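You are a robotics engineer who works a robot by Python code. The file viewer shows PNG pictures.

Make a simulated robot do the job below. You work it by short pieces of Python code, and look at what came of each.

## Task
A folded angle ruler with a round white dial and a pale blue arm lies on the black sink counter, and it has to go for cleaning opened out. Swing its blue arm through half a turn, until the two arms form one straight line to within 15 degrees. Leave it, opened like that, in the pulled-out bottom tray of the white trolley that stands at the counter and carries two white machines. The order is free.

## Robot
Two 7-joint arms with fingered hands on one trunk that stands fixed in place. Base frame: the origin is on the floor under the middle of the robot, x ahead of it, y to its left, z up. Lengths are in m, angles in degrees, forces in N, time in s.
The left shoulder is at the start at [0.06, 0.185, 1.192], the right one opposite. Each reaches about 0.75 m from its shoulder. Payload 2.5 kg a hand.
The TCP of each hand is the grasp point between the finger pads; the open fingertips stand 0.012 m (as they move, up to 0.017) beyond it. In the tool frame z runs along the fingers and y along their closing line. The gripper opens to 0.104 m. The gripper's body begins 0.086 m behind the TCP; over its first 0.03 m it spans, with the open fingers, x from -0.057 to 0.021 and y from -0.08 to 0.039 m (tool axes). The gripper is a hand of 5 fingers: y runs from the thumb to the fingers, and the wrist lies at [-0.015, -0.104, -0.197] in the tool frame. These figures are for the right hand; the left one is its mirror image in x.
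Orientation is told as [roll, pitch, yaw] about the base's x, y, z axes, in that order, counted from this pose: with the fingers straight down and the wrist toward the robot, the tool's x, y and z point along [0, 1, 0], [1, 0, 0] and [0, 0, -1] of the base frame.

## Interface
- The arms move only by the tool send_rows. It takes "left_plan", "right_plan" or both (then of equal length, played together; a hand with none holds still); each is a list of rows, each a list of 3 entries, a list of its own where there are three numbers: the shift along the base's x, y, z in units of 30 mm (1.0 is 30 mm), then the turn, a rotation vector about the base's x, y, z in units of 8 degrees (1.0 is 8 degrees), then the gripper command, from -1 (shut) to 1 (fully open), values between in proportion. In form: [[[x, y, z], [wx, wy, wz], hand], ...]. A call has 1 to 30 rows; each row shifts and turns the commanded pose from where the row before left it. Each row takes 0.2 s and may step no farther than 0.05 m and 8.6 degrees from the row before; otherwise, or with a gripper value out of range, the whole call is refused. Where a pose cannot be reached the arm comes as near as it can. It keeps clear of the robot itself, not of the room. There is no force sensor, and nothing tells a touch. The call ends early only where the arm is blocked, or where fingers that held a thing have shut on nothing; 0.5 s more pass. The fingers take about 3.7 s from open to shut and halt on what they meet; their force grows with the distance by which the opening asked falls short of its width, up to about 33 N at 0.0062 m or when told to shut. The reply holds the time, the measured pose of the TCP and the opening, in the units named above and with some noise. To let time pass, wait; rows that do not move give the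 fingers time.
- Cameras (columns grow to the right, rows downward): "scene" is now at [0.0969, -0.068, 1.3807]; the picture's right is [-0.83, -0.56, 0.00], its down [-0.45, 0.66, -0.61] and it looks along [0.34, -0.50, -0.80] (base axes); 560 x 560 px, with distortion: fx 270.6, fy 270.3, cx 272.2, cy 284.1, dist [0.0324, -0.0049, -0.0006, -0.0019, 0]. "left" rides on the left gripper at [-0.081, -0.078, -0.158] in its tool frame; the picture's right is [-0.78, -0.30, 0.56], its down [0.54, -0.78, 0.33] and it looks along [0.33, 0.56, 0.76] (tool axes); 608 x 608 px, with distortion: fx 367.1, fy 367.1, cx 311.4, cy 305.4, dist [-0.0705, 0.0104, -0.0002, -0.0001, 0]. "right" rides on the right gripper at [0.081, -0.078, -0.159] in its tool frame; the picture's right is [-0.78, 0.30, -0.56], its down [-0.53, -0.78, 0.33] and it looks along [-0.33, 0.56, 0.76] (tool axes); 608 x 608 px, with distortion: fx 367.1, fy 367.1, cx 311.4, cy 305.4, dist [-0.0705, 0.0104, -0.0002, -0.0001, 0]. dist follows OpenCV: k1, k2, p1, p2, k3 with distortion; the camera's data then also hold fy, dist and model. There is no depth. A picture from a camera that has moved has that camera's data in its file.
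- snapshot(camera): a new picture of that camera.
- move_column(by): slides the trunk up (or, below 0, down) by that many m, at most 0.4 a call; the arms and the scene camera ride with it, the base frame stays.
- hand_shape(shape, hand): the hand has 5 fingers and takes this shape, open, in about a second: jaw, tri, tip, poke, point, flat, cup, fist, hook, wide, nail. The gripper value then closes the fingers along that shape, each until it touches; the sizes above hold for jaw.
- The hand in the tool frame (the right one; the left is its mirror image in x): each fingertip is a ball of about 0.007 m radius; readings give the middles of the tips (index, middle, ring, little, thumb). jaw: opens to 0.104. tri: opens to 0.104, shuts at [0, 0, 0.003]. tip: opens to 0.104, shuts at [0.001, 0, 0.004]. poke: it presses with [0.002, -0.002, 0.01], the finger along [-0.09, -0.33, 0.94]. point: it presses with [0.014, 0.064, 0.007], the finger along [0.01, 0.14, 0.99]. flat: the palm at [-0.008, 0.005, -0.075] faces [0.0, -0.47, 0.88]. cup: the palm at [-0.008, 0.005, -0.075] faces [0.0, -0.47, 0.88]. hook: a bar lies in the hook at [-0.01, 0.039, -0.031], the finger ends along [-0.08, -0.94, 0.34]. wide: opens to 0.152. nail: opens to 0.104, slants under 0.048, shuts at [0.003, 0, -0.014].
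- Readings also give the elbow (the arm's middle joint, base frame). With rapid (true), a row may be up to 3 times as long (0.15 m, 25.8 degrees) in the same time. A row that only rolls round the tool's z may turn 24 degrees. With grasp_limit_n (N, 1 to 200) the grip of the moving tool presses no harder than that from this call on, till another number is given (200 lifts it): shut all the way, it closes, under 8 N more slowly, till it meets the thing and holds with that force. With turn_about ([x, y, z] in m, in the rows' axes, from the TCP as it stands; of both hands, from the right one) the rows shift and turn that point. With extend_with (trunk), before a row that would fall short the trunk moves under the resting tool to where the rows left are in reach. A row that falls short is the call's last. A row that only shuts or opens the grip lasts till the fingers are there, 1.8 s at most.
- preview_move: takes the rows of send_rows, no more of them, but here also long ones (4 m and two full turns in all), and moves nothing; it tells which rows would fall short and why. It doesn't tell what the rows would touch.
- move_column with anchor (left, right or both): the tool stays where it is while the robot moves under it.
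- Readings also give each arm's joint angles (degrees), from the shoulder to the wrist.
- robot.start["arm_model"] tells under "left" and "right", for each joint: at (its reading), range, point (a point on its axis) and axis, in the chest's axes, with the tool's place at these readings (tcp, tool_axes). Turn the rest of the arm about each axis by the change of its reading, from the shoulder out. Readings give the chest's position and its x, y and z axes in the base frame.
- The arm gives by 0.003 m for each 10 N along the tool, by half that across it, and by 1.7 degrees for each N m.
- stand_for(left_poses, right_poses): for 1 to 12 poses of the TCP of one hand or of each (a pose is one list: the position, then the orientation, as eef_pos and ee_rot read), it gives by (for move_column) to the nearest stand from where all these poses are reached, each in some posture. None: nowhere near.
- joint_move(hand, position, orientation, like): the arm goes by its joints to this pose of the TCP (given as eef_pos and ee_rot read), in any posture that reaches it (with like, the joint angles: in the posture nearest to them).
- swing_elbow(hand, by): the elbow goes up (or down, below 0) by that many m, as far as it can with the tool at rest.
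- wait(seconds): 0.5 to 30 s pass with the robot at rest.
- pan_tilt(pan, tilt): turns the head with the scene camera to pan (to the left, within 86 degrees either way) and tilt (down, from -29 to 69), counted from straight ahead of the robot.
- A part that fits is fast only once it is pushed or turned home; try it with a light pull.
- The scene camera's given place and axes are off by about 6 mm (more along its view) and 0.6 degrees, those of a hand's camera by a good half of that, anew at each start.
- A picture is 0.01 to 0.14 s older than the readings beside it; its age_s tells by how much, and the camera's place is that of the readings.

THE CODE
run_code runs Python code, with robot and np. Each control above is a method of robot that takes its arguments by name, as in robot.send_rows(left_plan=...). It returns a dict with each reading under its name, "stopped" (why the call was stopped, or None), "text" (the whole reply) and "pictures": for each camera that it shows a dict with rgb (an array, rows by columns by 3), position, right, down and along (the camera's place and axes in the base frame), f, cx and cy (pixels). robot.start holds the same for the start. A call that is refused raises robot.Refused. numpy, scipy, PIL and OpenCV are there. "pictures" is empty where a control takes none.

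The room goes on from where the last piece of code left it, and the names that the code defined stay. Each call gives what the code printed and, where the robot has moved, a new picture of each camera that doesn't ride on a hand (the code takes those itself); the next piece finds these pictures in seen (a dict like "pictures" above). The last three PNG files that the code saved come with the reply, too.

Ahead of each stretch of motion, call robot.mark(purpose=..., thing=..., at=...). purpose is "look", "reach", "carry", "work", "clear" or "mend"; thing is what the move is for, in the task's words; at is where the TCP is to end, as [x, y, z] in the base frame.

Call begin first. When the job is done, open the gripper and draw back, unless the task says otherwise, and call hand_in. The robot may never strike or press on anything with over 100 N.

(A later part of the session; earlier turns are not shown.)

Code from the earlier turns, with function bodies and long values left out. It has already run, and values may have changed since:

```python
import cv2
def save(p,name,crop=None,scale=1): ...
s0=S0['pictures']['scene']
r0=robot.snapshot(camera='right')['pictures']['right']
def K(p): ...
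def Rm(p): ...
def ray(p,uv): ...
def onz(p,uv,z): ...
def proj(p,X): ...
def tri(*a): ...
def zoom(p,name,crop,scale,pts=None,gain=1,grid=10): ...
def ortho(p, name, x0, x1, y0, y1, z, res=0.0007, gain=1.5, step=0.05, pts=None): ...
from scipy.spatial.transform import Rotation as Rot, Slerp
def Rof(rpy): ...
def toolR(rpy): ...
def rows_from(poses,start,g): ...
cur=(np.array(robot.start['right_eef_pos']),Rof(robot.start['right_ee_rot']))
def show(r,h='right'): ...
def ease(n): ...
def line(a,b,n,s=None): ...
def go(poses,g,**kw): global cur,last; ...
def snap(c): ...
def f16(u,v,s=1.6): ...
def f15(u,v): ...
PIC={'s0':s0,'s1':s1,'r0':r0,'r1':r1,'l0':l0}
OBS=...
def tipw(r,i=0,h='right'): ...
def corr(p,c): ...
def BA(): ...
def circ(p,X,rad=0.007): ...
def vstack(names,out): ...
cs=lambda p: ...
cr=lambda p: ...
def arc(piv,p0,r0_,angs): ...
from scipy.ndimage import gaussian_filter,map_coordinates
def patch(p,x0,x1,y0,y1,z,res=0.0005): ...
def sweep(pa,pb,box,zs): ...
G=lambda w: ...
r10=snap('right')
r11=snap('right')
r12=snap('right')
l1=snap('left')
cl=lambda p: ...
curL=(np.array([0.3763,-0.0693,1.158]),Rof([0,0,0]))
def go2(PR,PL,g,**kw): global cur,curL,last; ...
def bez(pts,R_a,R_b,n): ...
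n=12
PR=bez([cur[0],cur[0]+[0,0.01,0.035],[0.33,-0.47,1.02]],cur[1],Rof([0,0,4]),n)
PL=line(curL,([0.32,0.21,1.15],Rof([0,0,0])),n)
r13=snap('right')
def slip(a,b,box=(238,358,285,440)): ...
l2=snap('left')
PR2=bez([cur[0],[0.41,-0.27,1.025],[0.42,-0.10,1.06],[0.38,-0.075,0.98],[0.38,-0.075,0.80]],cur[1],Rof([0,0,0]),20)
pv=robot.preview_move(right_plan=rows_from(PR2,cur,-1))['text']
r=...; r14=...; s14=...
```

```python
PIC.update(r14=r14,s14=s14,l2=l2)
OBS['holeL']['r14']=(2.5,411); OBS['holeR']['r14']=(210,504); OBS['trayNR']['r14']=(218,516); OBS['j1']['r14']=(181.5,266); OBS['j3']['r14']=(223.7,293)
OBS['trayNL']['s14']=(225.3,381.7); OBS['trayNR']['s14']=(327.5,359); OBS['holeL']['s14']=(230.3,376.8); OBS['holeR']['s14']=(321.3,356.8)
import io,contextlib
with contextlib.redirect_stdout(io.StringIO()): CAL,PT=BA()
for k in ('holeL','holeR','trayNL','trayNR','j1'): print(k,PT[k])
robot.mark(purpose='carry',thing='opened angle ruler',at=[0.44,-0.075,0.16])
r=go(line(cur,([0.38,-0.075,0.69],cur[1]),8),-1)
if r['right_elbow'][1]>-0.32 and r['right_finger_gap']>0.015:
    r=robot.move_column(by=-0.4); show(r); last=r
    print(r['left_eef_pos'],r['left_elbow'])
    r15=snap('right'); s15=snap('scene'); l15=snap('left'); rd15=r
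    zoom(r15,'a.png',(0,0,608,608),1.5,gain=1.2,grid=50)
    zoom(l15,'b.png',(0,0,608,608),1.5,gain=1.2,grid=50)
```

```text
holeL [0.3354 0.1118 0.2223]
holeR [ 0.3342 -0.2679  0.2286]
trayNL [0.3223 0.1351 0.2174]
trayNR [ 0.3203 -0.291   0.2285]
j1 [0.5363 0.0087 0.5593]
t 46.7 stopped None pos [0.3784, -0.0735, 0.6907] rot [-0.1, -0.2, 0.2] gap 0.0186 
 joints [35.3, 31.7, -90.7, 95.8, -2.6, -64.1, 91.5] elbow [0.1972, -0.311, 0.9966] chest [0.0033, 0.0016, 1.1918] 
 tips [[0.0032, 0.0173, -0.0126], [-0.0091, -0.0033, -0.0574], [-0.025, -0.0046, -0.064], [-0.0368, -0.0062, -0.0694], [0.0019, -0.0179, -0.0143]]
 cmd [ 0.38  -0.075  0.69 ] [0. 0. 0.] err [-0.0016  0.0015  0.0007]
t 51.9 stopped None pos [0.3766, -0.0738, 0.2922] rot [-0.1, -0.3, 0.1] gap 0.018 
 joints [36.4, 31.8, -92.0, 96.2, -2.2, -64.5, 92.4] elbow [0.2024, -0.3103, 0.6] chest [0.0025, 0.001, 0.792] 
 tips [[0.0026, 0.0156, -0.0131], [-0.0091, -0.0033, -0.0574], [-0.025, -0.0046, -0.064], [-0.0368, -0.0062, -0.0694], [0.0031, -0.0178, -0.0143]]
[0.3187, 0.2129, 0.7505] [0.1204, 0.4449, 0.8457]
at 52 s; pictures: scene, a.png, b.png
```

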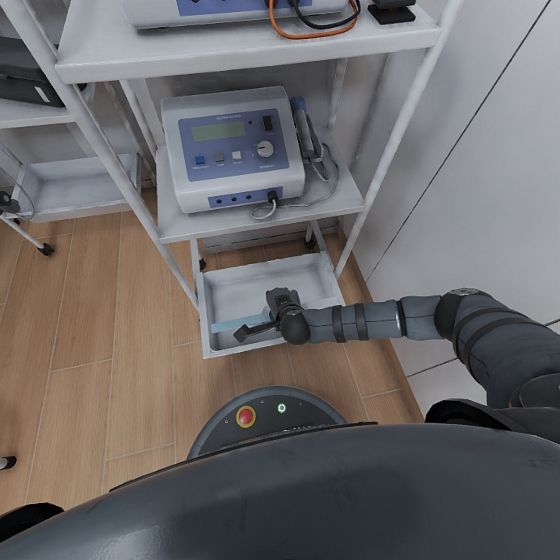

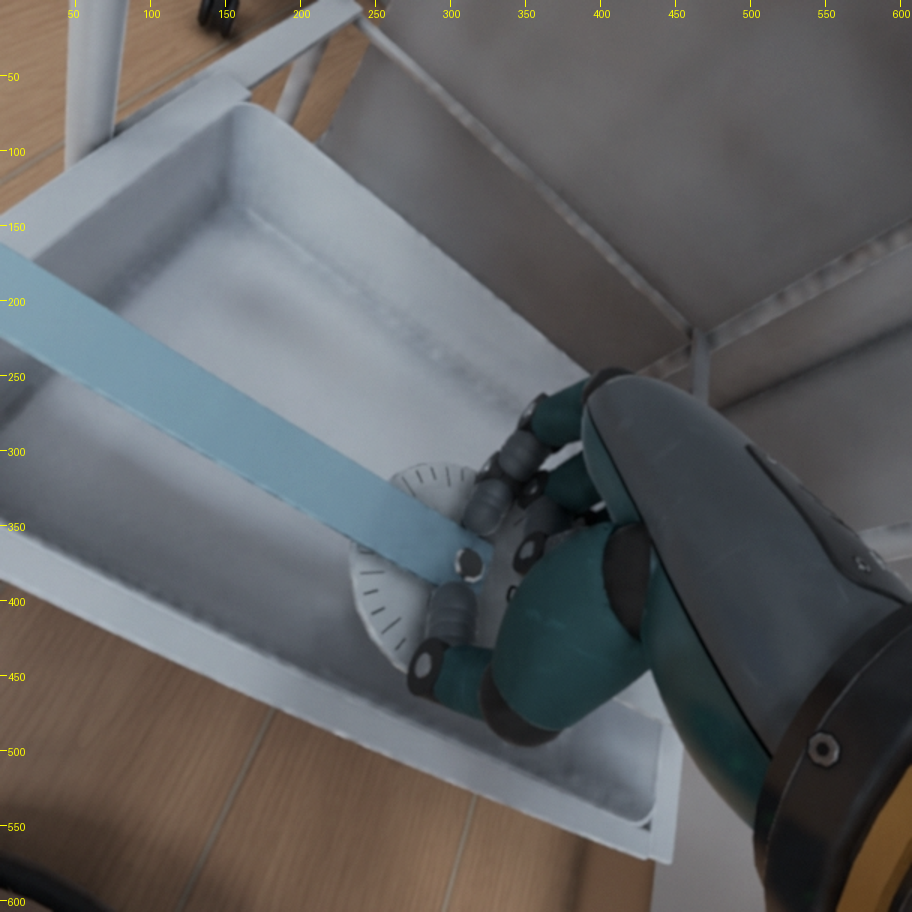

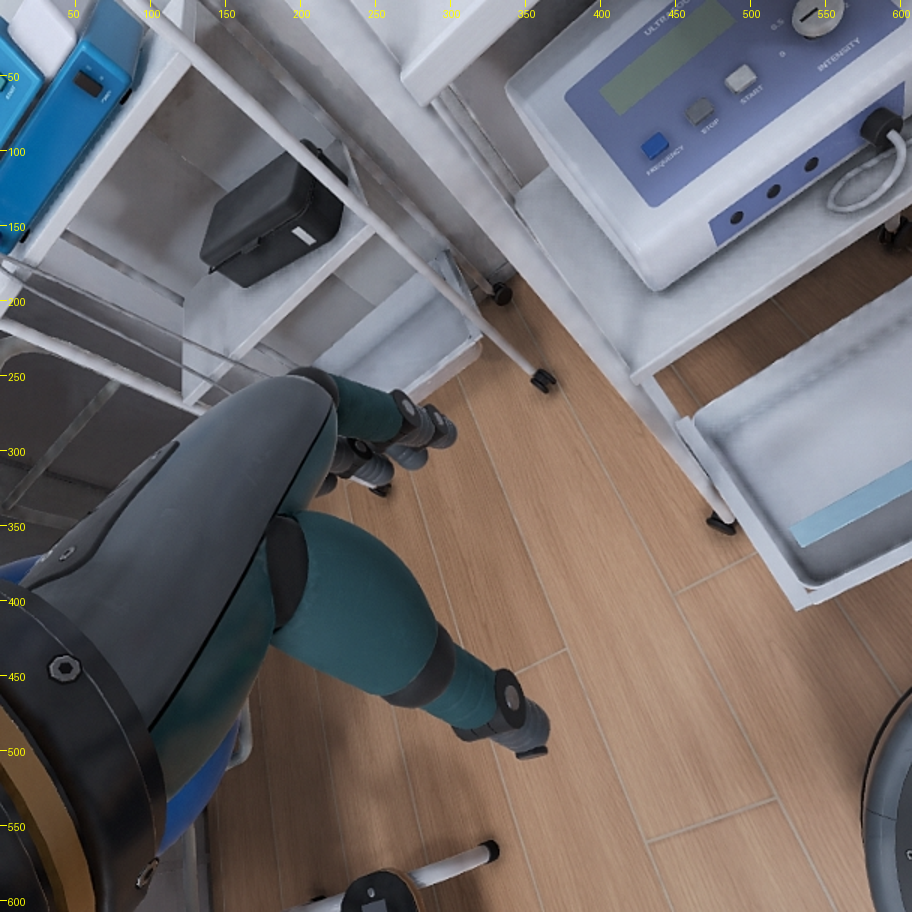

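```python
PIC.update(r15=r15,s15=s15,l15=l15)
OBS['holeR']['r15']=(431,550); OBS['trayNR']['r15']=(447.5,575.5); OBS['trayNL']['l15']=(530.5,406); OBS['j1']['l15']=(491,144.5); OBS['j3']['l15']=(541,108.5)
OBS['railL']={'r14':(97,287.5),'r15':(166.5,62)}
with contextlib.redirect_stdout(io.StringIO()): CAL,PT=BA()
for k in ('holeL','holeR','trayNL','trayNR','railL'): print(k,PT[k])
def patch2(p,x0,x1,y0,y1,z,res=0.002):
    X,Y=np.meshgrid(np.arange(x0,x1,res),np.arange(y0,y1,res),indexing='ij')
    uv=proj(p,np.stack([X.ravel(),Y.ravel(),np.full(X.size,z)],1))
    g=np.log(gaussian_filter(p['rgb'].astype(float).mean(2),0.8)+5)
    a=map_coordinates(g,[uv[:,1],uv[:,0]],order=1).reshape(X.shape)
    a=gaussian_filter(a,1.0)-gaussian_filter(a,5); return (a-a.mean())/a.std()
zs=np.arange(0.12,0.21,0.001)
for nm,(a,b,box) in {'far':(cr(r14),cr(r15),(0.52,0.57,-0.12,0.07)),'mid':(cr(r14),cr(r15),(0.46,0.55,-0.05,0.08)),'farS':(cs(s15),cr(r15),(0.52,0.57,-0.12,0.07)),'left':(cr(r14),cr(r15),(0.46,0.56,0.05,0.105)),'leftl':(cl(l1),cr(r15),(0.46,0.55,0.0,0.10)),'farl':(cl(l15),cr(r15),(0.50,0.57,-0.10,0.07))}.items():
    c=np.array([(patch2(a,*box,z)*patch2(b,*box,z)).mean() for z in zs]); print(nm,zs[c.argmax()].round(3),c.max().round(2))
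print('floor corner',tri((cr(r14),(95,313)),(cr(r15),(154,138))))
def enh(p,lo,hi):
    q=dict(p); q['rgb']=np.clip((p['rgb'].astype(float)-lo)*255/(hi-lo),0,255).astype(np.uint8); return q
for nm,p in (('a',cr(enh(r15,60,190))),('b',cr(enh(r14,50,170))),('c',cs(enh(s15,80,210)))):
    ortho(p,nm+'.png',0.28,0.66,-0.33,0.18,0.165,res=0.0006,gain=1)
```

```text
holeL [0.3367 0.1108 0.2262]
holeR [ 0.3361 -0.2684  0.2292]
trayNL [0.3237 0.1311 0.2334]
trayNR [ 0.3228 -0.2913  0.2297]
railL [0.5911 0.1132 0.2298]
far 0.167 0.8
mid 0.186 0.59
farS 0.174 0.74
left 0.178 0.92
leftl 0.177 0.93
farl 0.167 0.86
floor corner (array([0.5658, 0.0944, 0.1717]), [np.float64(0.0011843069970125038), np.float64(0.00118430699701257)])
at 52 s; pictures: a.png, b.png, c.png
```

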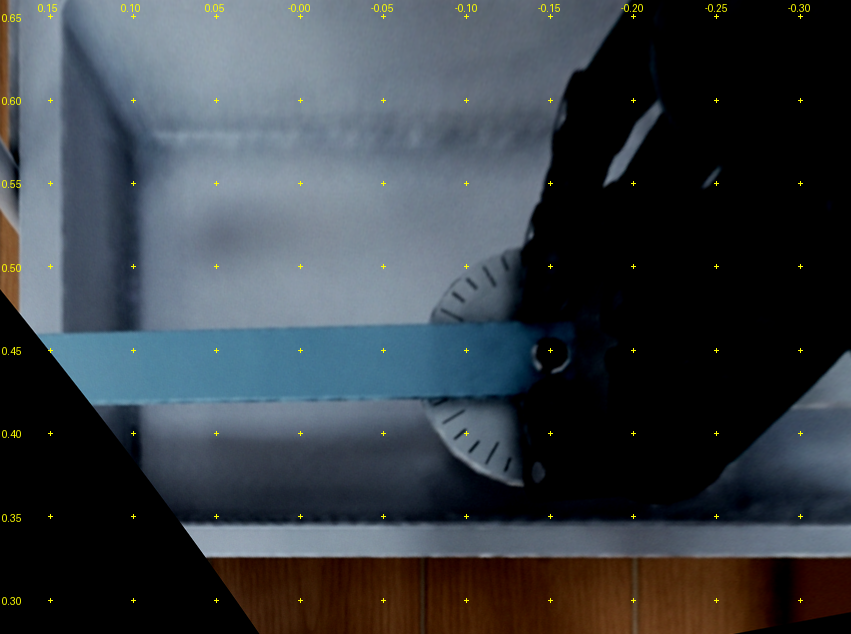

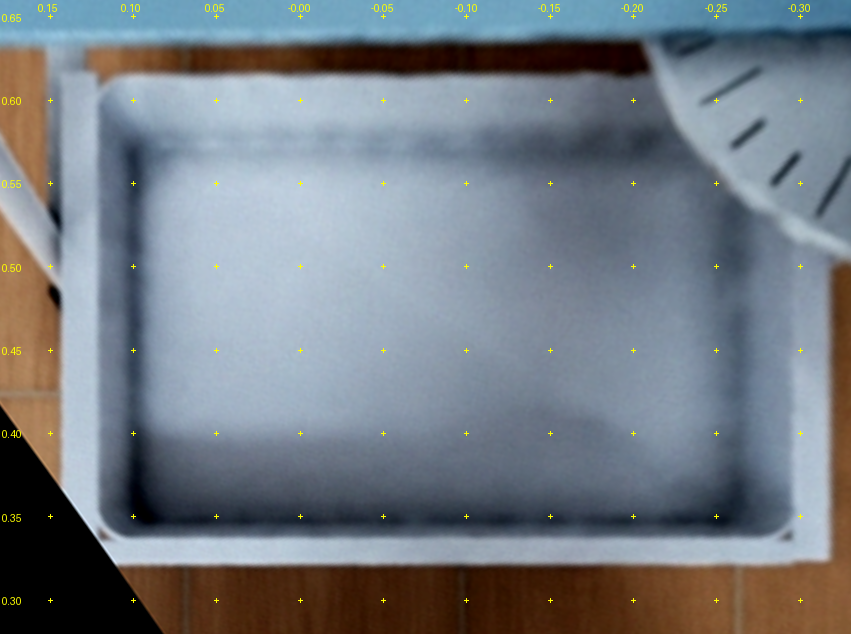

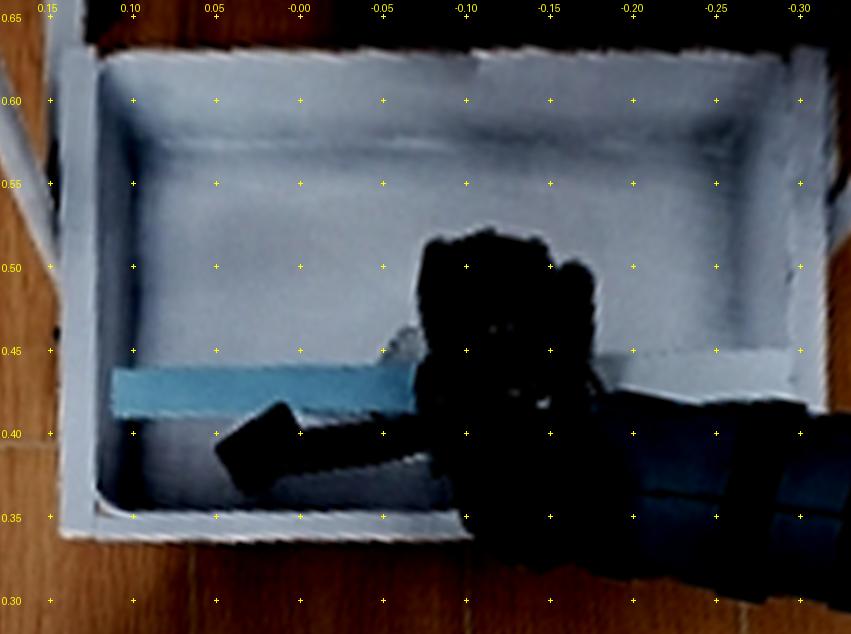

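```python
T=np.array(rd15['right_eef_pos'])
pv_=onz(cr(r15),(312.5,375.5),T[2]+0.0116); print('pivot',pv_,pv_-T)
print('blue tip',tri((cl(l15),(526.5,351)),(cs(s15),(210.5,324.5))),tri((cl(l15),(534.5,364.5)),(cs(s15),(211.7,333.3))))
print(onz(cl(l15),(526.5,351),T[2]+0.0103),onz(cl(l15),(534.5,364.5),T[2]+0.0103))
cur=(cur[0]+[0,0,-0.4],cur[1])
for x in (0.42,0.43,0.445):
    P=bez([cur[0],[x,-0.078,0.27],[x,-0.078,0.25],[x,-0.078,0.158]],cur[1],Rof([0,0,-1]),10)
    print(x,robot.preview_move(right_plan=rows_from(P,cur,-1))['text'])
zoom(l15,'a.png',(500,290,608,420),7,gain=1.1)
zoom(s15,'b.png',(190,240,360,370),6,gain=1.2)
```

```text
pivot [ 0.3765 -0.0754  0.3038] [-0.0001 -0.0016  0.0116]
blue tip (array([0.3882, 0.0921, 0.2918]), [np.float64(0.0015578575542722689), np.float64(0.0015578575542723341)]) (array([0.3675, 0.0932, 0.2815]), [np.float64(0.0013600669793192516), np.float64(0.001360066979319237)])
[0.3869 0.0919 0.3025] [0.3643 0.0936 0.3025]
0.42 every row is in reach
right fingertips at the last pose, as now bent (base frame): [[0.434, -0.074, 0.172], [0.414, -0.085, 0.216], [0.412, -0.101, 0.223], [0.411, -0.113, 0.228], [0.4, -0.073, 0.174]]
0.43 every row is in reach
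right fingertips at the last pose, as now bent (base frame): [[0.444, -0.074, 0.172], [0.425, -0.085, 0.216], [0.422, -0.101, 0.223], [0.421, -0.113, 0.228], [0.41, -0.073, 0.174]]
0.445 every row is in reach
right fingertips at the last pose, as now bent (base frame): [[0.459, -0.074, 0.172], [0.439, -0.085, 0.216], [0.437, -0.101, 0.223], [0.436, -0.113, 0.228], [0.425, -0.073, 0.174]]
at 52 s; pictures: scene, a.png, b.png
```

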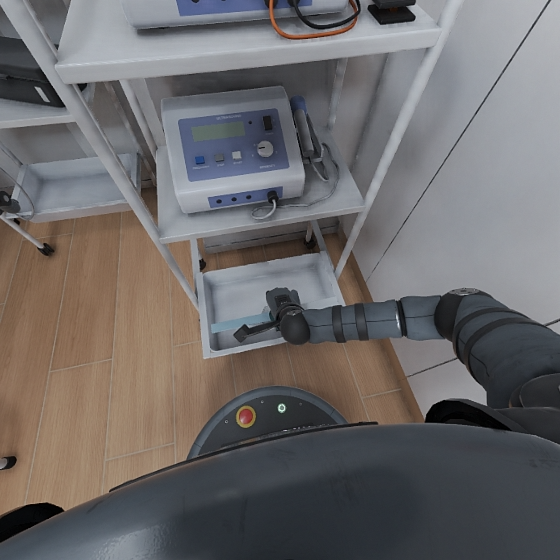

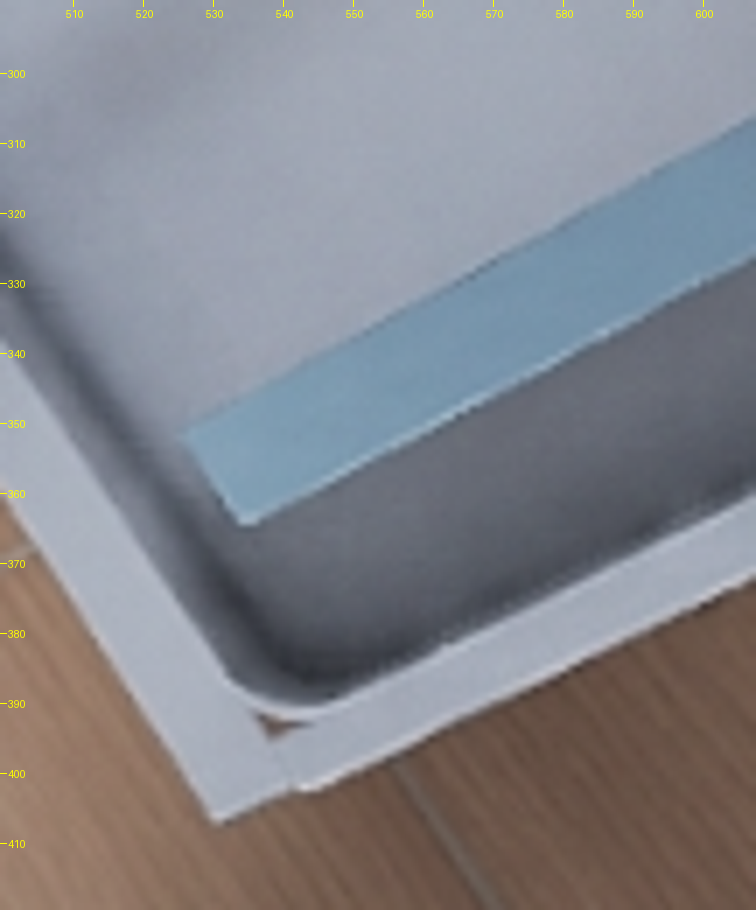

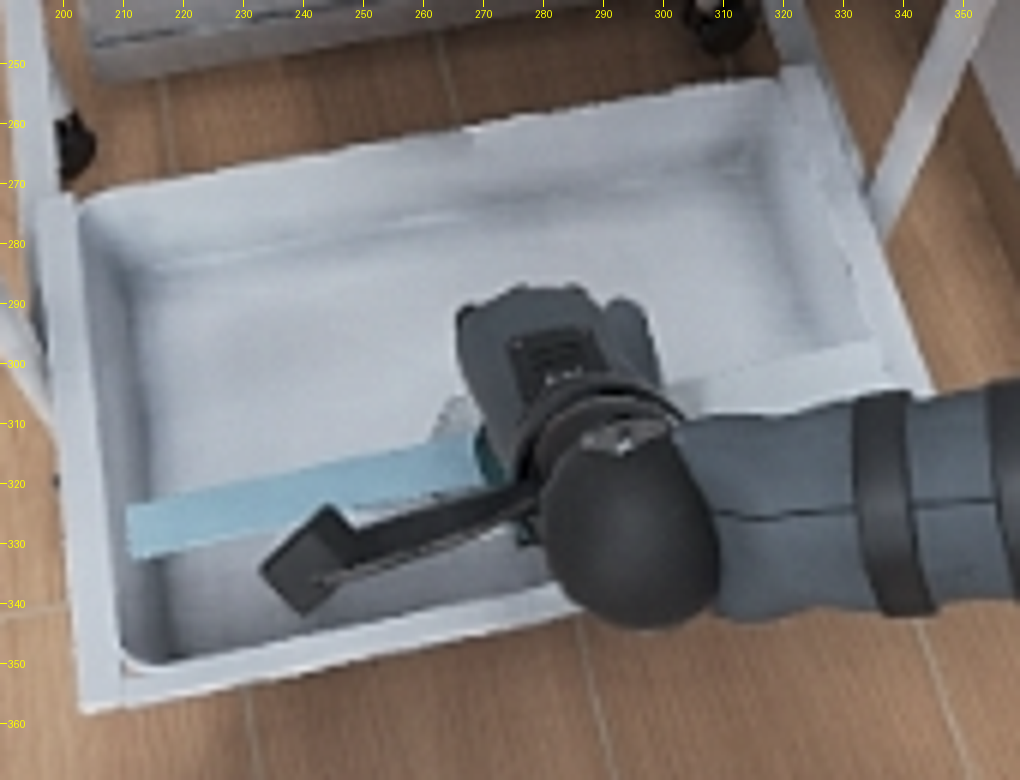

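```python
robot.mark(purpose='carry',thing='opened angle ruler',at=[0.44,-0.0788,0.163])
P=bez([cur[0],[0.44,-0.0788,0.275],[0.44,-0.0788,0.255],[0.44,-0.0788,0.180]],cur[1],Rof([0,0,-0.3]),12)
r=go(P,-1)
r16=snap('right'); s16=snap('scene'); l16=snap('left'); rd16=r
zoom(r16,'a.png',(0,0,608,608),1.5,gain=1.2,grid=50)
zoom(l16,'b.png',(460,240,608,420),5,gain=1.1)
zoom(s16,'c.png',(190,240,360,370),6,gain=1.2)
zs=np.arange(0.14,0.20,0.001)
for nm,(a,b,box) in {'far':(cr(r16),cr(r15),(0.53,0.575,-0.08,0.07)),'blob':(cr(r16),cr(r15),(0.48,0.55,-0.02,0.07)),'far14':(cr(r14),cr(r16),(0.53,0.575,-0.08,0.07)),'farl':(cl(l15),cr(r16),(0.53,0.575,-0.08,0.07))}.items():
    c=np.array([(patch2(a,*box,z)*patch2(b,*box,z)).mean() for z in zs]); print(nm,zs[c.argmax()].round(3),c.max().round(2))
```

```text
t 54.6 stopped None pos [0.4359, -0.0781, 0.1812] rot [-0.1, 0.2, -0.3] gap 0.018 
 joints [33.3, 10.4, -89.9, 43.5, -6.9, -33.6, 95.7] elbow [0.2078, -0.2132, 0.5685] chest [0.0027, 0.0012, 0.7923] 
 tips [[0.0026, 0.0156, -0.0131], [-0.0091, -0.0033, -0.0574], [-0.025, -0.0046, -0.064], [-0.0368, -0.0062, -0.0694], [0.0031, -0.0178, -0.0143]]
 cmd [ 0.44   -0.0788  0.18  ] [ 0.   0.  -0.3] err [-0.0041  0.0007  0.0012]
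far 0.16 0.75
blob 0.182 0.63
far14 0.163 0.71
farl 0.159 0.75
at 55 s; pictures: scene, a.png, b.png, c.png
```

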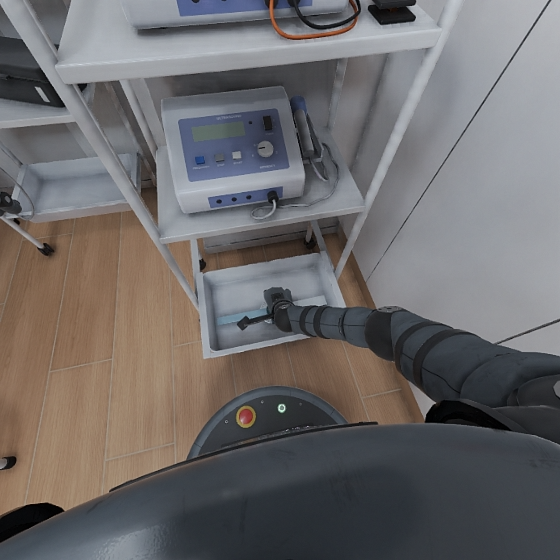

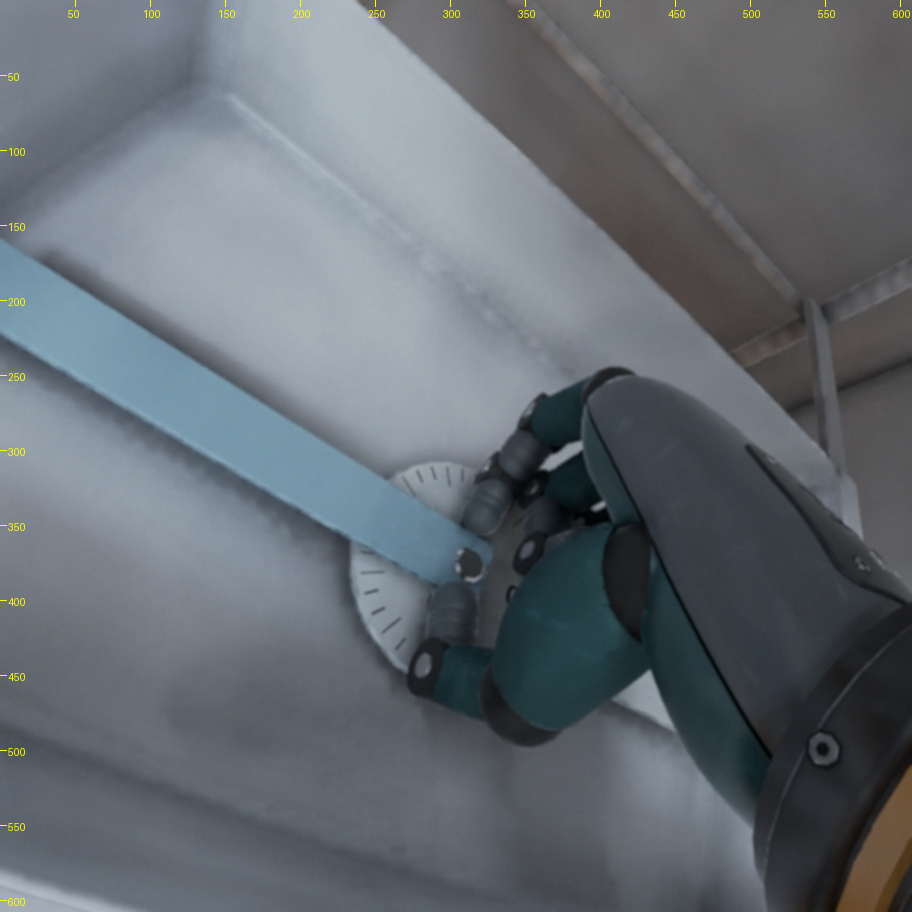

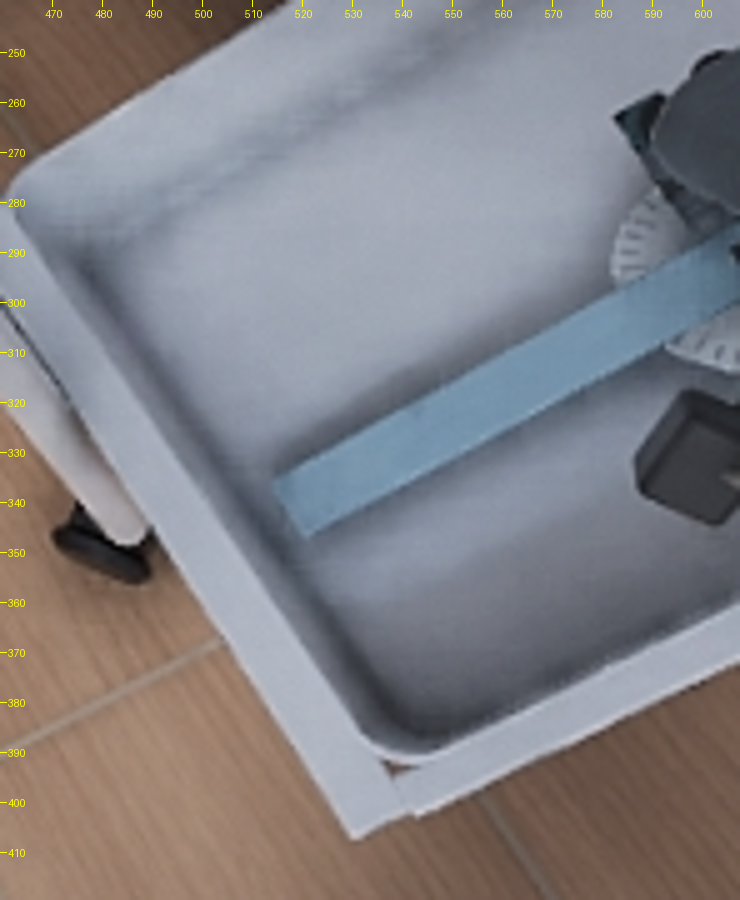

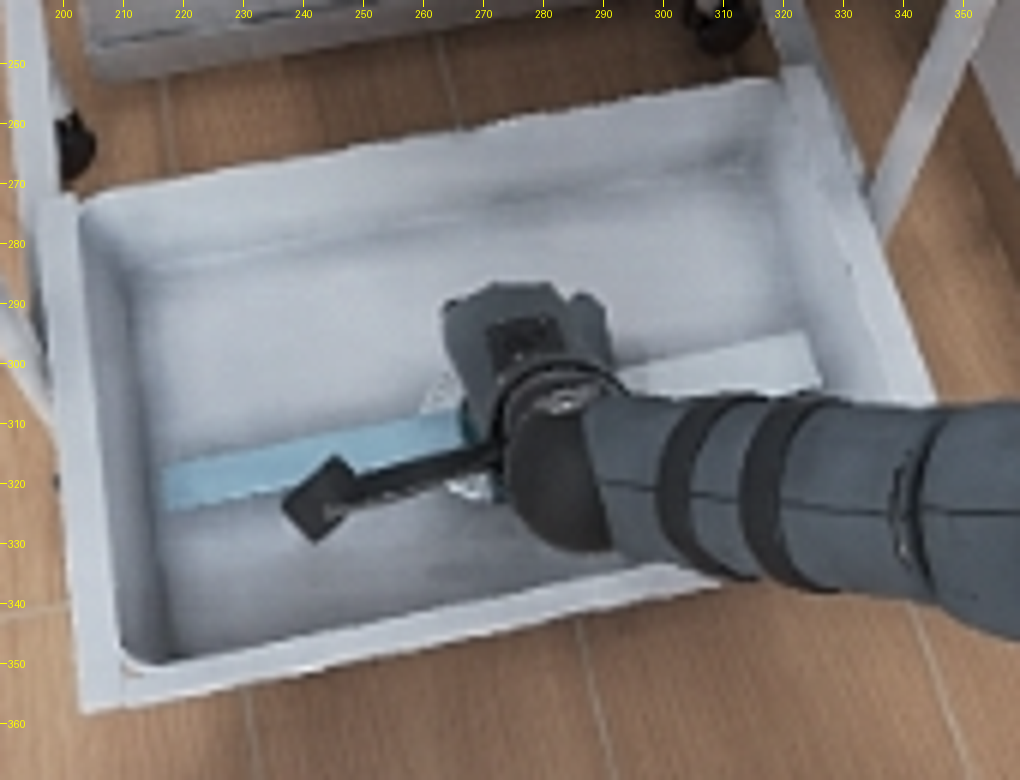

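```python
r=go([(np.array([0.44,-0.0788,z]),cur[1]) for z in (0.175,0.170,0.166,0.163)],-1)
r17=snap('right'); l17=snap('left'); rd17=r
print(slip(r16,r17),slip(r16,r17,(298,358,330,392)))
zoom(r17,'a.png',(0,0,608,608),1.5,gain=1.2,grid=50)
zoom(l17,'b.png',(460,240,608,420),5,gain=1.1)
```

```text
t 55.7 stopped None pos [0.437, -0.0782, 0.1652] rot [-0.2, 0.1, -0.3] gap 0.0182 
 joints [32.2, 5.0, -89.2, 31.7, -10.8, -27.4, 98.9] elbow [0.2013, -0.1857, 0.5622] chest [0.0025, 0.0013, 0.7924] 
 tips [[0.0026, 0.0156, -0.0131], [-0.0091, -0.0033, -0.0574], [-0.025, -0.0046, -0.064], [-0.0368, -0.0062, -0.0694], [0.0031, -0.0178, -0.0143]]
 cmd [ 0.44   -0.0788  0.163 ] [ 0.   0.  -0.3] err [-0.003   0.0006  0.0022]
(0.957, array([ 0.6665, -0.3625], dtype=float32)) (0.96, array([0.2301, 0.1892], dtype=float32))
at 56 s; pictures: scene, a.png, b.png
```

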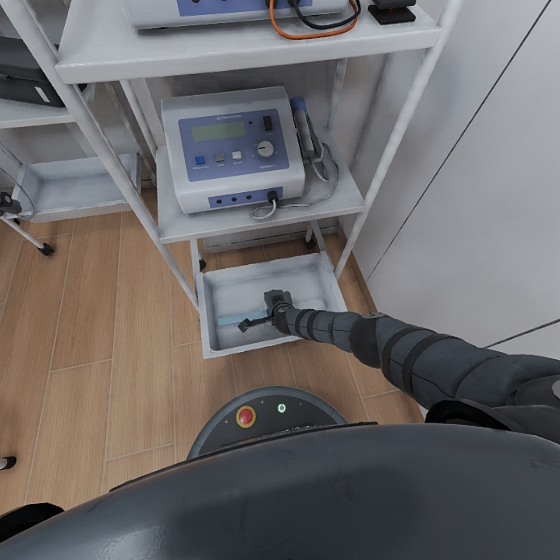

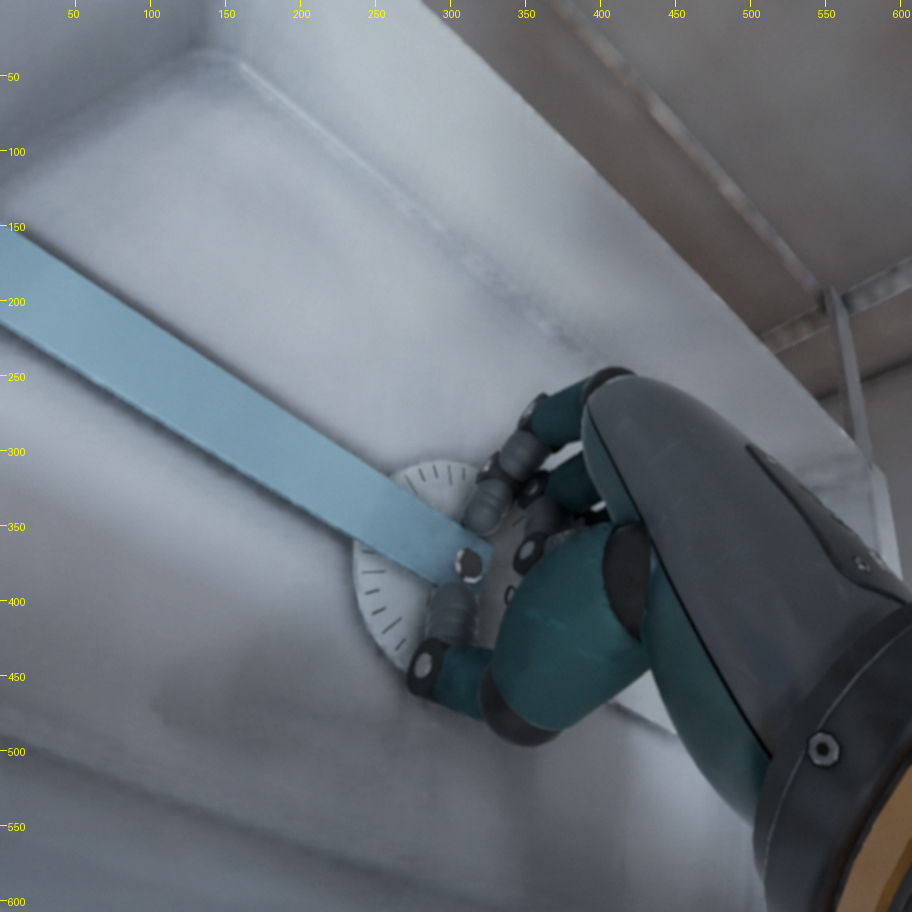

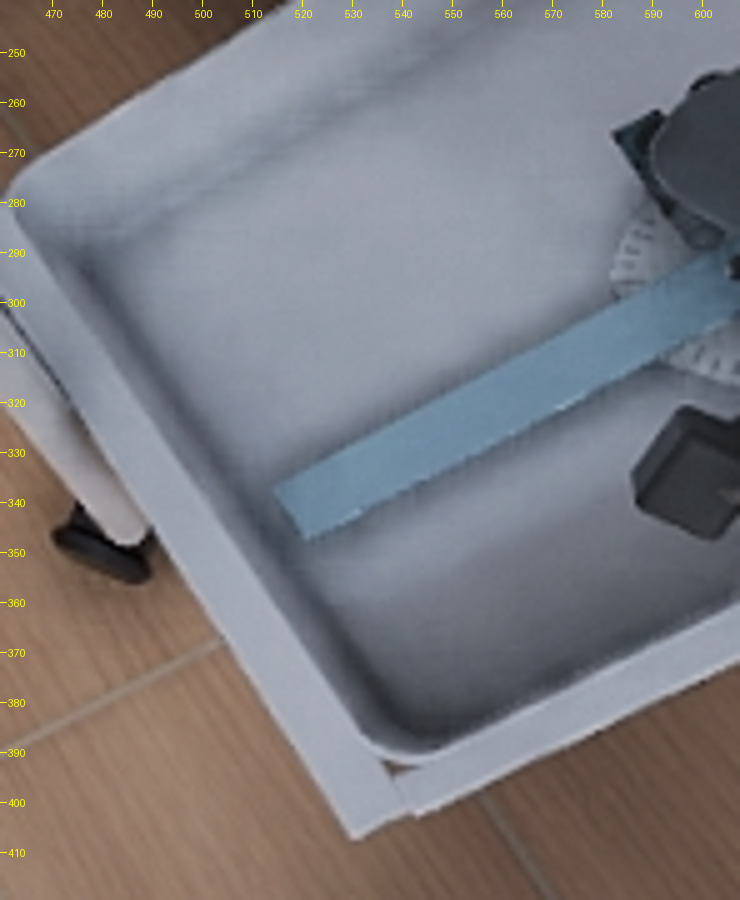

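```python
def bluecol(p,u):
    a=p['rgb'][:, u-2:u+3].astype(float).mean(1); m=(a[:,2]-a[:,0])/(a.sum(1)+1)
    m=m[100:330]; ok=(m>0.085)&(a[100:330].sum(1)>250); i=np.where(ok)[0]+100; return i.min(),i.max()
for nm,p in (('r10',r10),('r11',r11),('r12',r12),('r16',r16),('r17',r17)): print(nm,bluecol(p,40),bluecol(p,150))
zoom(r17,'a.png',(200,280,470,520),3.6,gain=1.4,grid=20)
```

```text
r10 (np.int64(175), np.int64(239)) (np.int64(247), np.int64(306))
r11 (np.int64(181), np.int64(243)) (np.int64(249), np.int64(309))
r12 (np.int64(185), np.int64(248)) (np.int64(254), np.int64(311))
r16 (np.int64(184), np.int64(247)) (np.int64(253), np.int64(311))
r17 (np.int64(173), np.int64(240)) (np.int64(247), np.int64(308))
at 56 s; pictures: a.png
```

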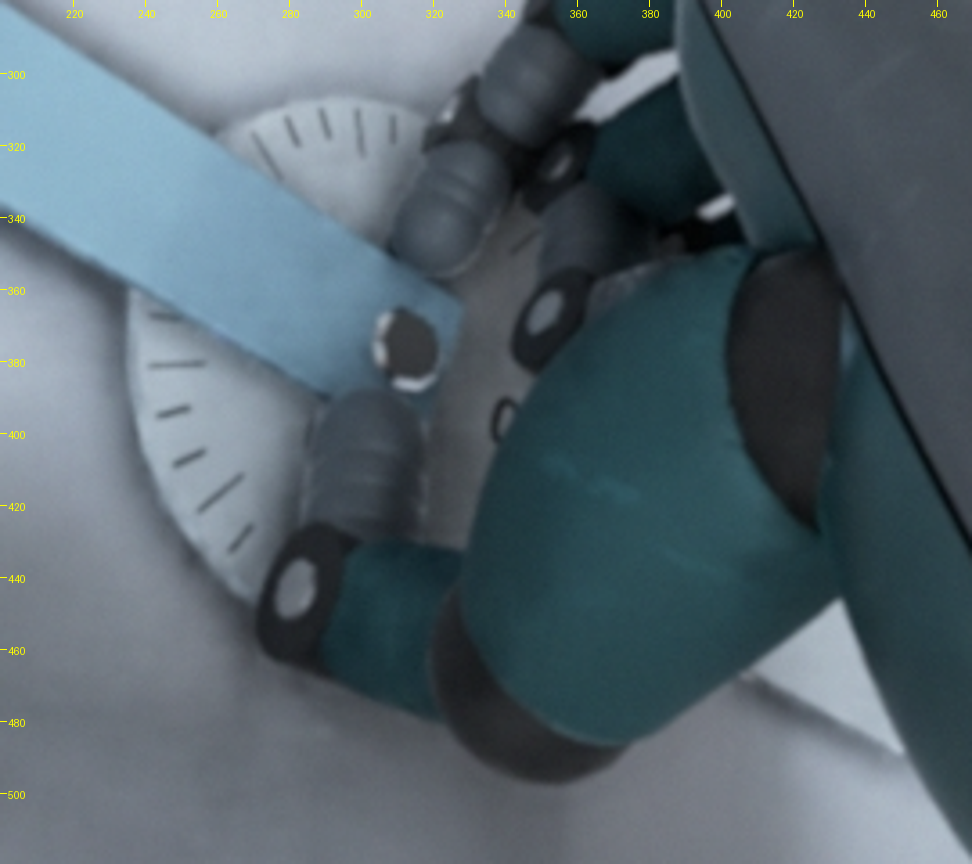

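```python
r=go([(np.array([0.44,-0.0798,0.1612]),cur[1]),(np.array([0.44,-0.0803,0.1598]),cur[1])],-1)
r18=snap('right'); s18=snap('scene'); rd18=r
print(bluecol(r18,40),bluecol(r18,150),slip(r17,r18),slip(r17,r18,(298,358,330,392)))
def bgshift(a,b): return slip(a,b,(420,40,600,230))
print('background',bgshift(r17,r18))
zoom(r18,'a.png',(0,0,608,608),1.5,gain=1.2,grid=50)
```

```text
t 56.3 stopped None pos [0.4386, -0.0778, 0.1637] rot [-0.1, 0.0, -0.2] gap 0.0194 
 joints [32.2, 3.7, -89.1, 28.8, -11.6, -25.6, 99.7] elbow [0.205, -0.1826, 0.5614] chest [0.0009, 0.0007, 0.7921] 
 tips [[0.0029, 0.0157, -0.0142], [-0.0091, -0.0033, -0.0574], [-0.025, -0.0046, -0.064], [-0.0368, -0.0062, -0.0694], [0.0031, -0.0178, -0.0143]]
 cmd [ 0.44   -0.0803  0.1598] [ 0.   0.  -0.3] err [-0.0014  0.0025  0.0039]
(np.int64(171), np.int64(239)) (np.int64(245), np.int64(307)) (0.982, array([ 1.266 , -0.8588], dtype=float32)) (0.947, array([ 1.4508, -0.8304], dtype=float32))
background (0.985, array([ 1.955 , -0.9842], dtype=float32))
at 56 s; pictures: scene, a.png
```

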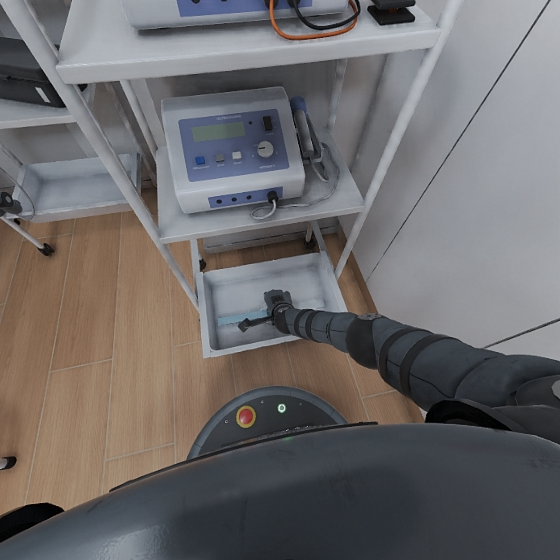

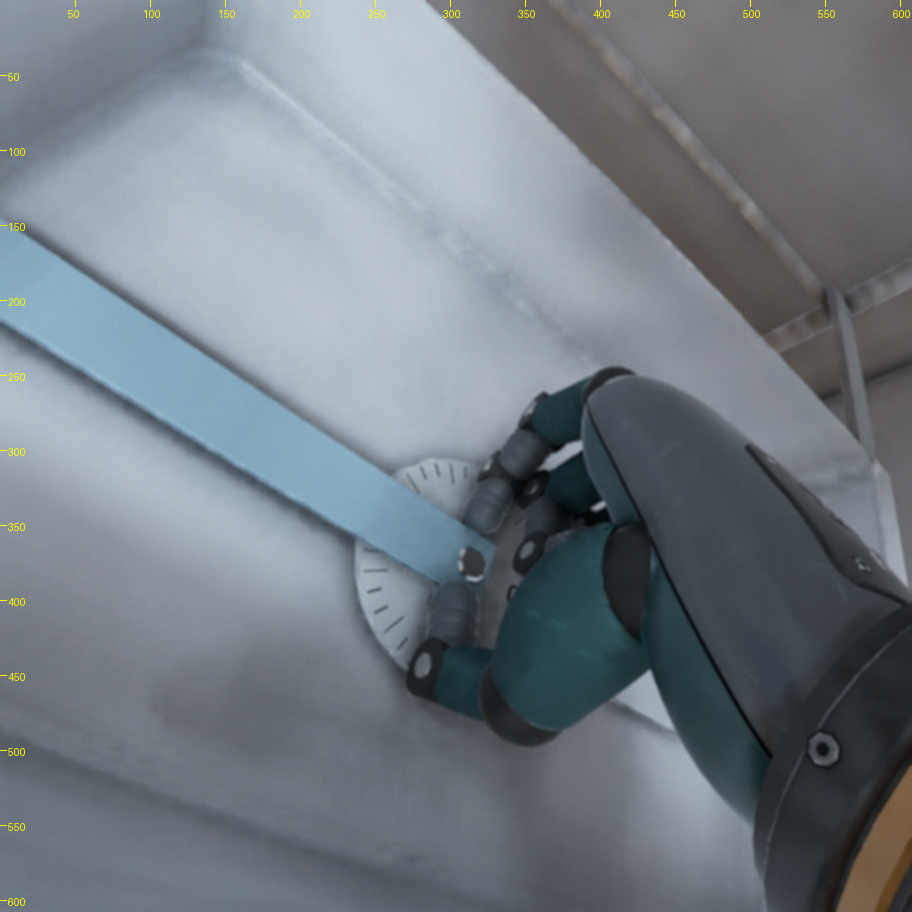

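```python
robot.mark(purpose='clear',thing='opened angle ruler',at=[0.35,-0.13,0.37])
p=np.array([0.4395,-0.0793,0.1622])
r=go([(p,cur[1]),(p,cur[1]),(p,cur[1]),(p+[0,0,0.004],cur[1]),(p+[0,0,0.012],cur[1]),(p+[0,0,0.024],cur[1])],[G(0.026),G(0.042),G(0.042),G(0.042),G(0.042),G(0.042)])
r19=snap('right')
print(bluecol(r19,40),bluecol(r19,150))
if r['right_finger_gap']>0.036 and bluecol(r19,150)[0]>255:
    P=bez([cur[0],cur[0]+[0,0,0.10],[0.35,-0.13,0.37]],cur[1],cur[1],12)
    r=go(P,np.minimum(1,np.linspace(G(0.045),1.3,12)).tolist())
r20=snap('right'); s20=snap('scene'); l20=snap('left')
zoom(r20,'a.png',(0,0,608,608),1.5,gain=1.2,grid=50)
ortho(cr(r20),'b.png',0.30,0.62,-0.31,0.15,0.172,res=0.0005,gain=1.3)
ortho(cs(s20),'c.png',0.30,0.62,-0.31,0.15,0.172,res=0.0005,gain=1.1)
```

```text
t 59.2 stopped None pos [0.4371, -0.0779, 0.1883] rot [-0.2, 0.1, -0.2] gap 0.0426 
 joints [33.3, 11.9, -88.6, 46.8, -6.1, -35.2, 93.7] elbow [0.2084, -0.2206, 0.5701] chest [0.0028, 0.0012, 0.7925] 
 tips [[0.0007, 0.0291, -0.0137], [-0.0092, -0.0027, -0.0486], [-0.0246, -0.0067, -0.0556], [-0.0369, -0.0079, -0.0617], [0.0008, -0.0287, -0.0146]]
 cmd [ 0.4395 -0.0793  0.1862] [ 0.   0.  -0.3] err [-0.0024  0.0014  0.0021]
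(np.int64(200), np.int64(261)) (np.int64(272), np.int64(328))
t 62.0 stopped None pos [0.3474, -0.1287, 0.371] rot [-0.3, 0.0, -0.3] gap 0.0998 
 joints [39.4, 50.0, -90.2, 121.8, 2.2, -72.1, 89.5] elbow [0.1795, -0.3788, 0.645] chest [0.0018, 0.0004, 0.791] 
 tips [[0.0002, 0.0551, 0.0032], [-0.0092, -0.0027, -0.0486], [-0.0246, -0.0067, -0.0556], [-0.0369, -0.0079, -0.0617], [-0.0008, -0.0584, 0.0016]]
 cmd [ 0.35 -0.13  0.37] [ 0.   0.  -0.3] err [-0.0026  0.0013  0.001 ]
at 62 s; pictures: scene, a.png, b.png, c.png
```

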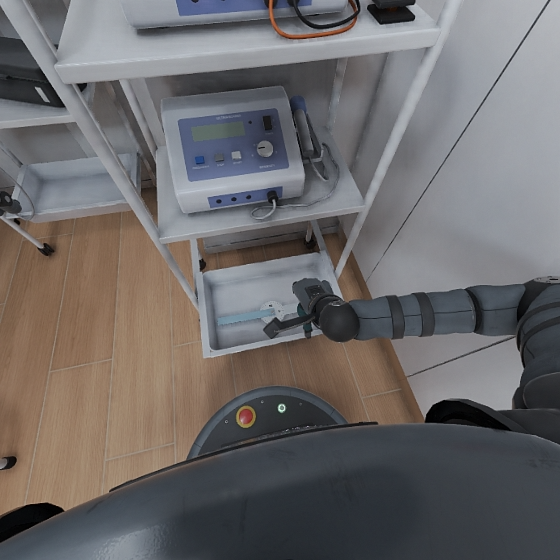

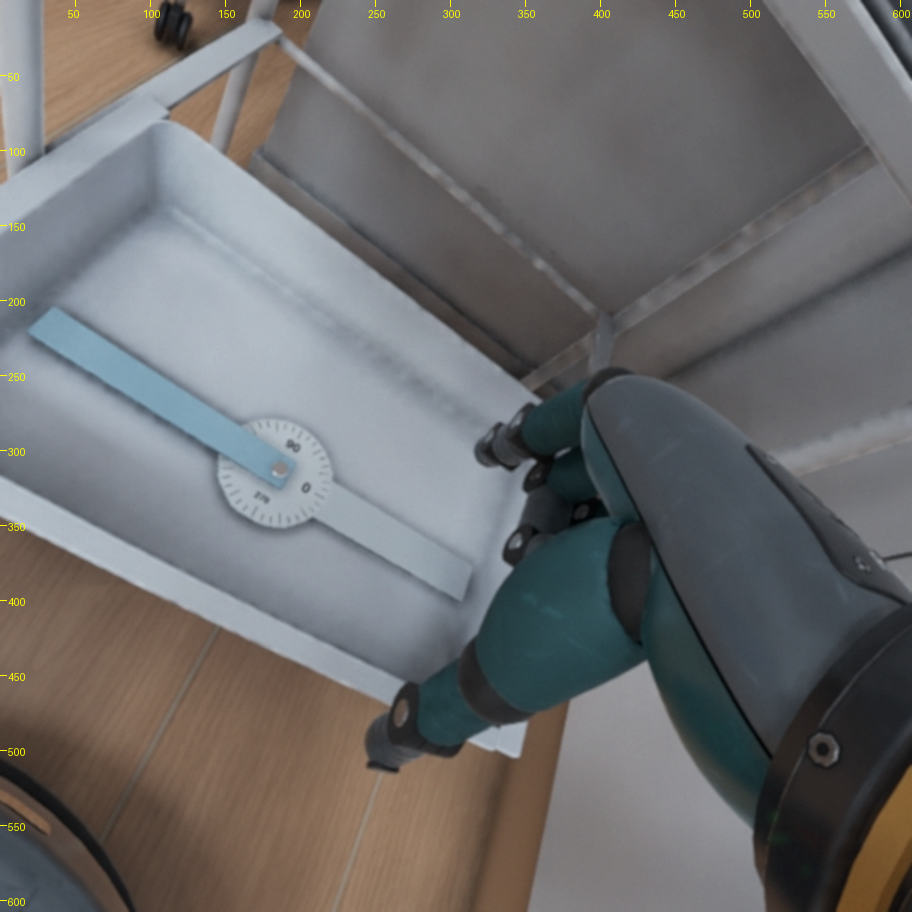

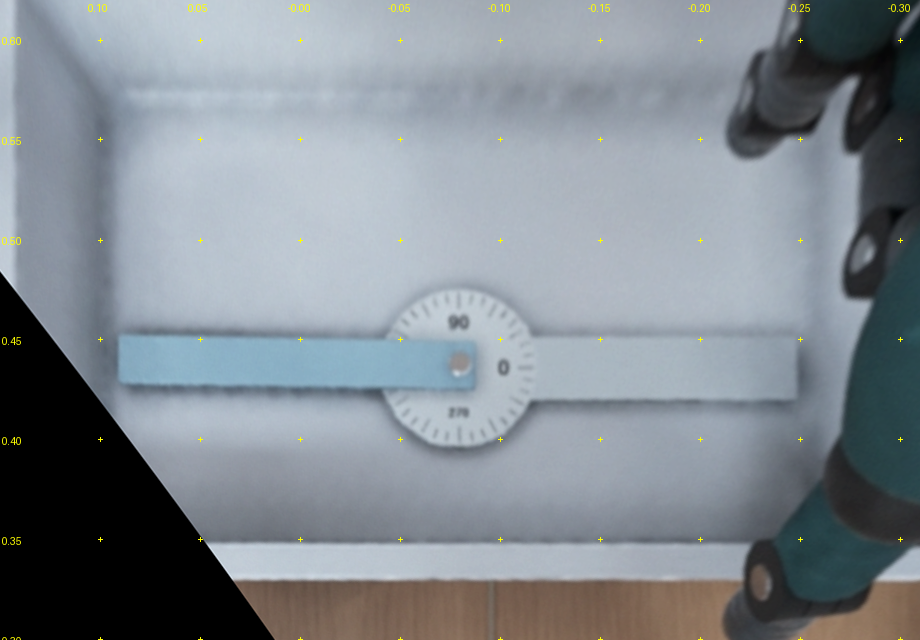

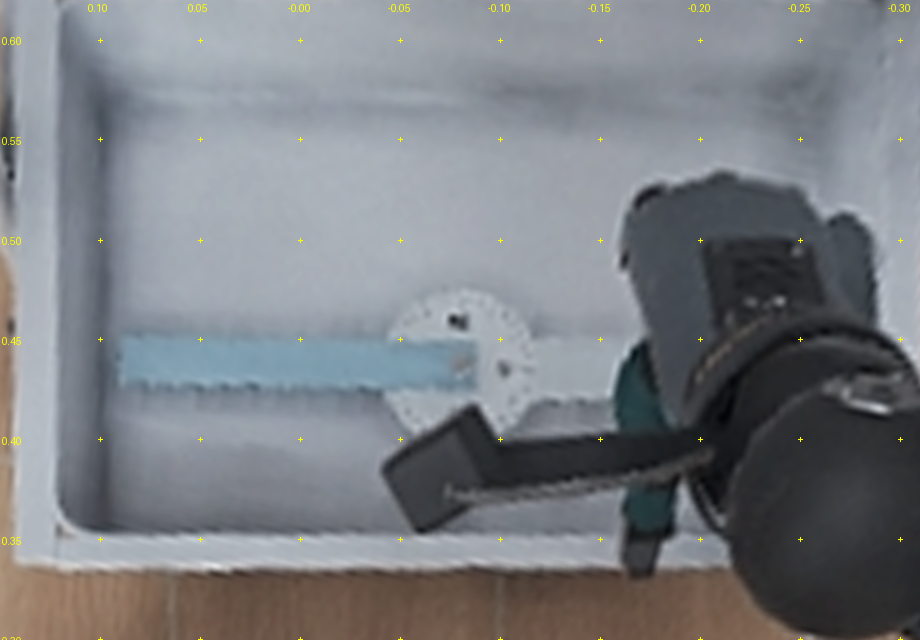

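```python
r21=snap('right'); print('still',slip(r20,r21,(140,270,230,360)))
q=lambda uv,z: onz(cr(r21),f15(*uv),z)
bt=(q((55,306),.174)+q((28,331),.174))/2; pv_=q((280,468),.1755); wt=(q((473,566),.170)+q((463,601),.170))/2
a=np.degrees(np.arctan2(*(bt-pv_)[1::-1])-np.arctan2(*(wt-pv_)[1::-1])); print(bt,pv_,wt,'angle',a)
# door seam: a vertical line seen from the scene and the right camera
def az(p,uv): o,d=ray(p,uv); return o[:2],d[:2]
(o1,d1),(o2,d2)=az(cs(s0),(320,348)),az(cr(r0),f15(160,782))
t=np.linalg.solve(np.c_[d1,-d2],o2-o1); print('cabinet front',o1+d1*t[0],'floor line',onz(cs(s20),(372,295),0))
```

```text
still (1.0, array([ 0.0111, -0.0035], dtype=float32))
[0.4404 0.0894 0.174 ] [ 0.4374 -0.0794  0.1755] [ 0.4375 -0.2501  0.17  ] angle 178.93592391695594
cabinet front [ 0.1738 -0.4418] floor line [ 0.4933 -0.4953  0.    ]
at 62 s; pictures: none, as the robot has not moved
```

Request:
hand_in()

```text
Handed in.
```

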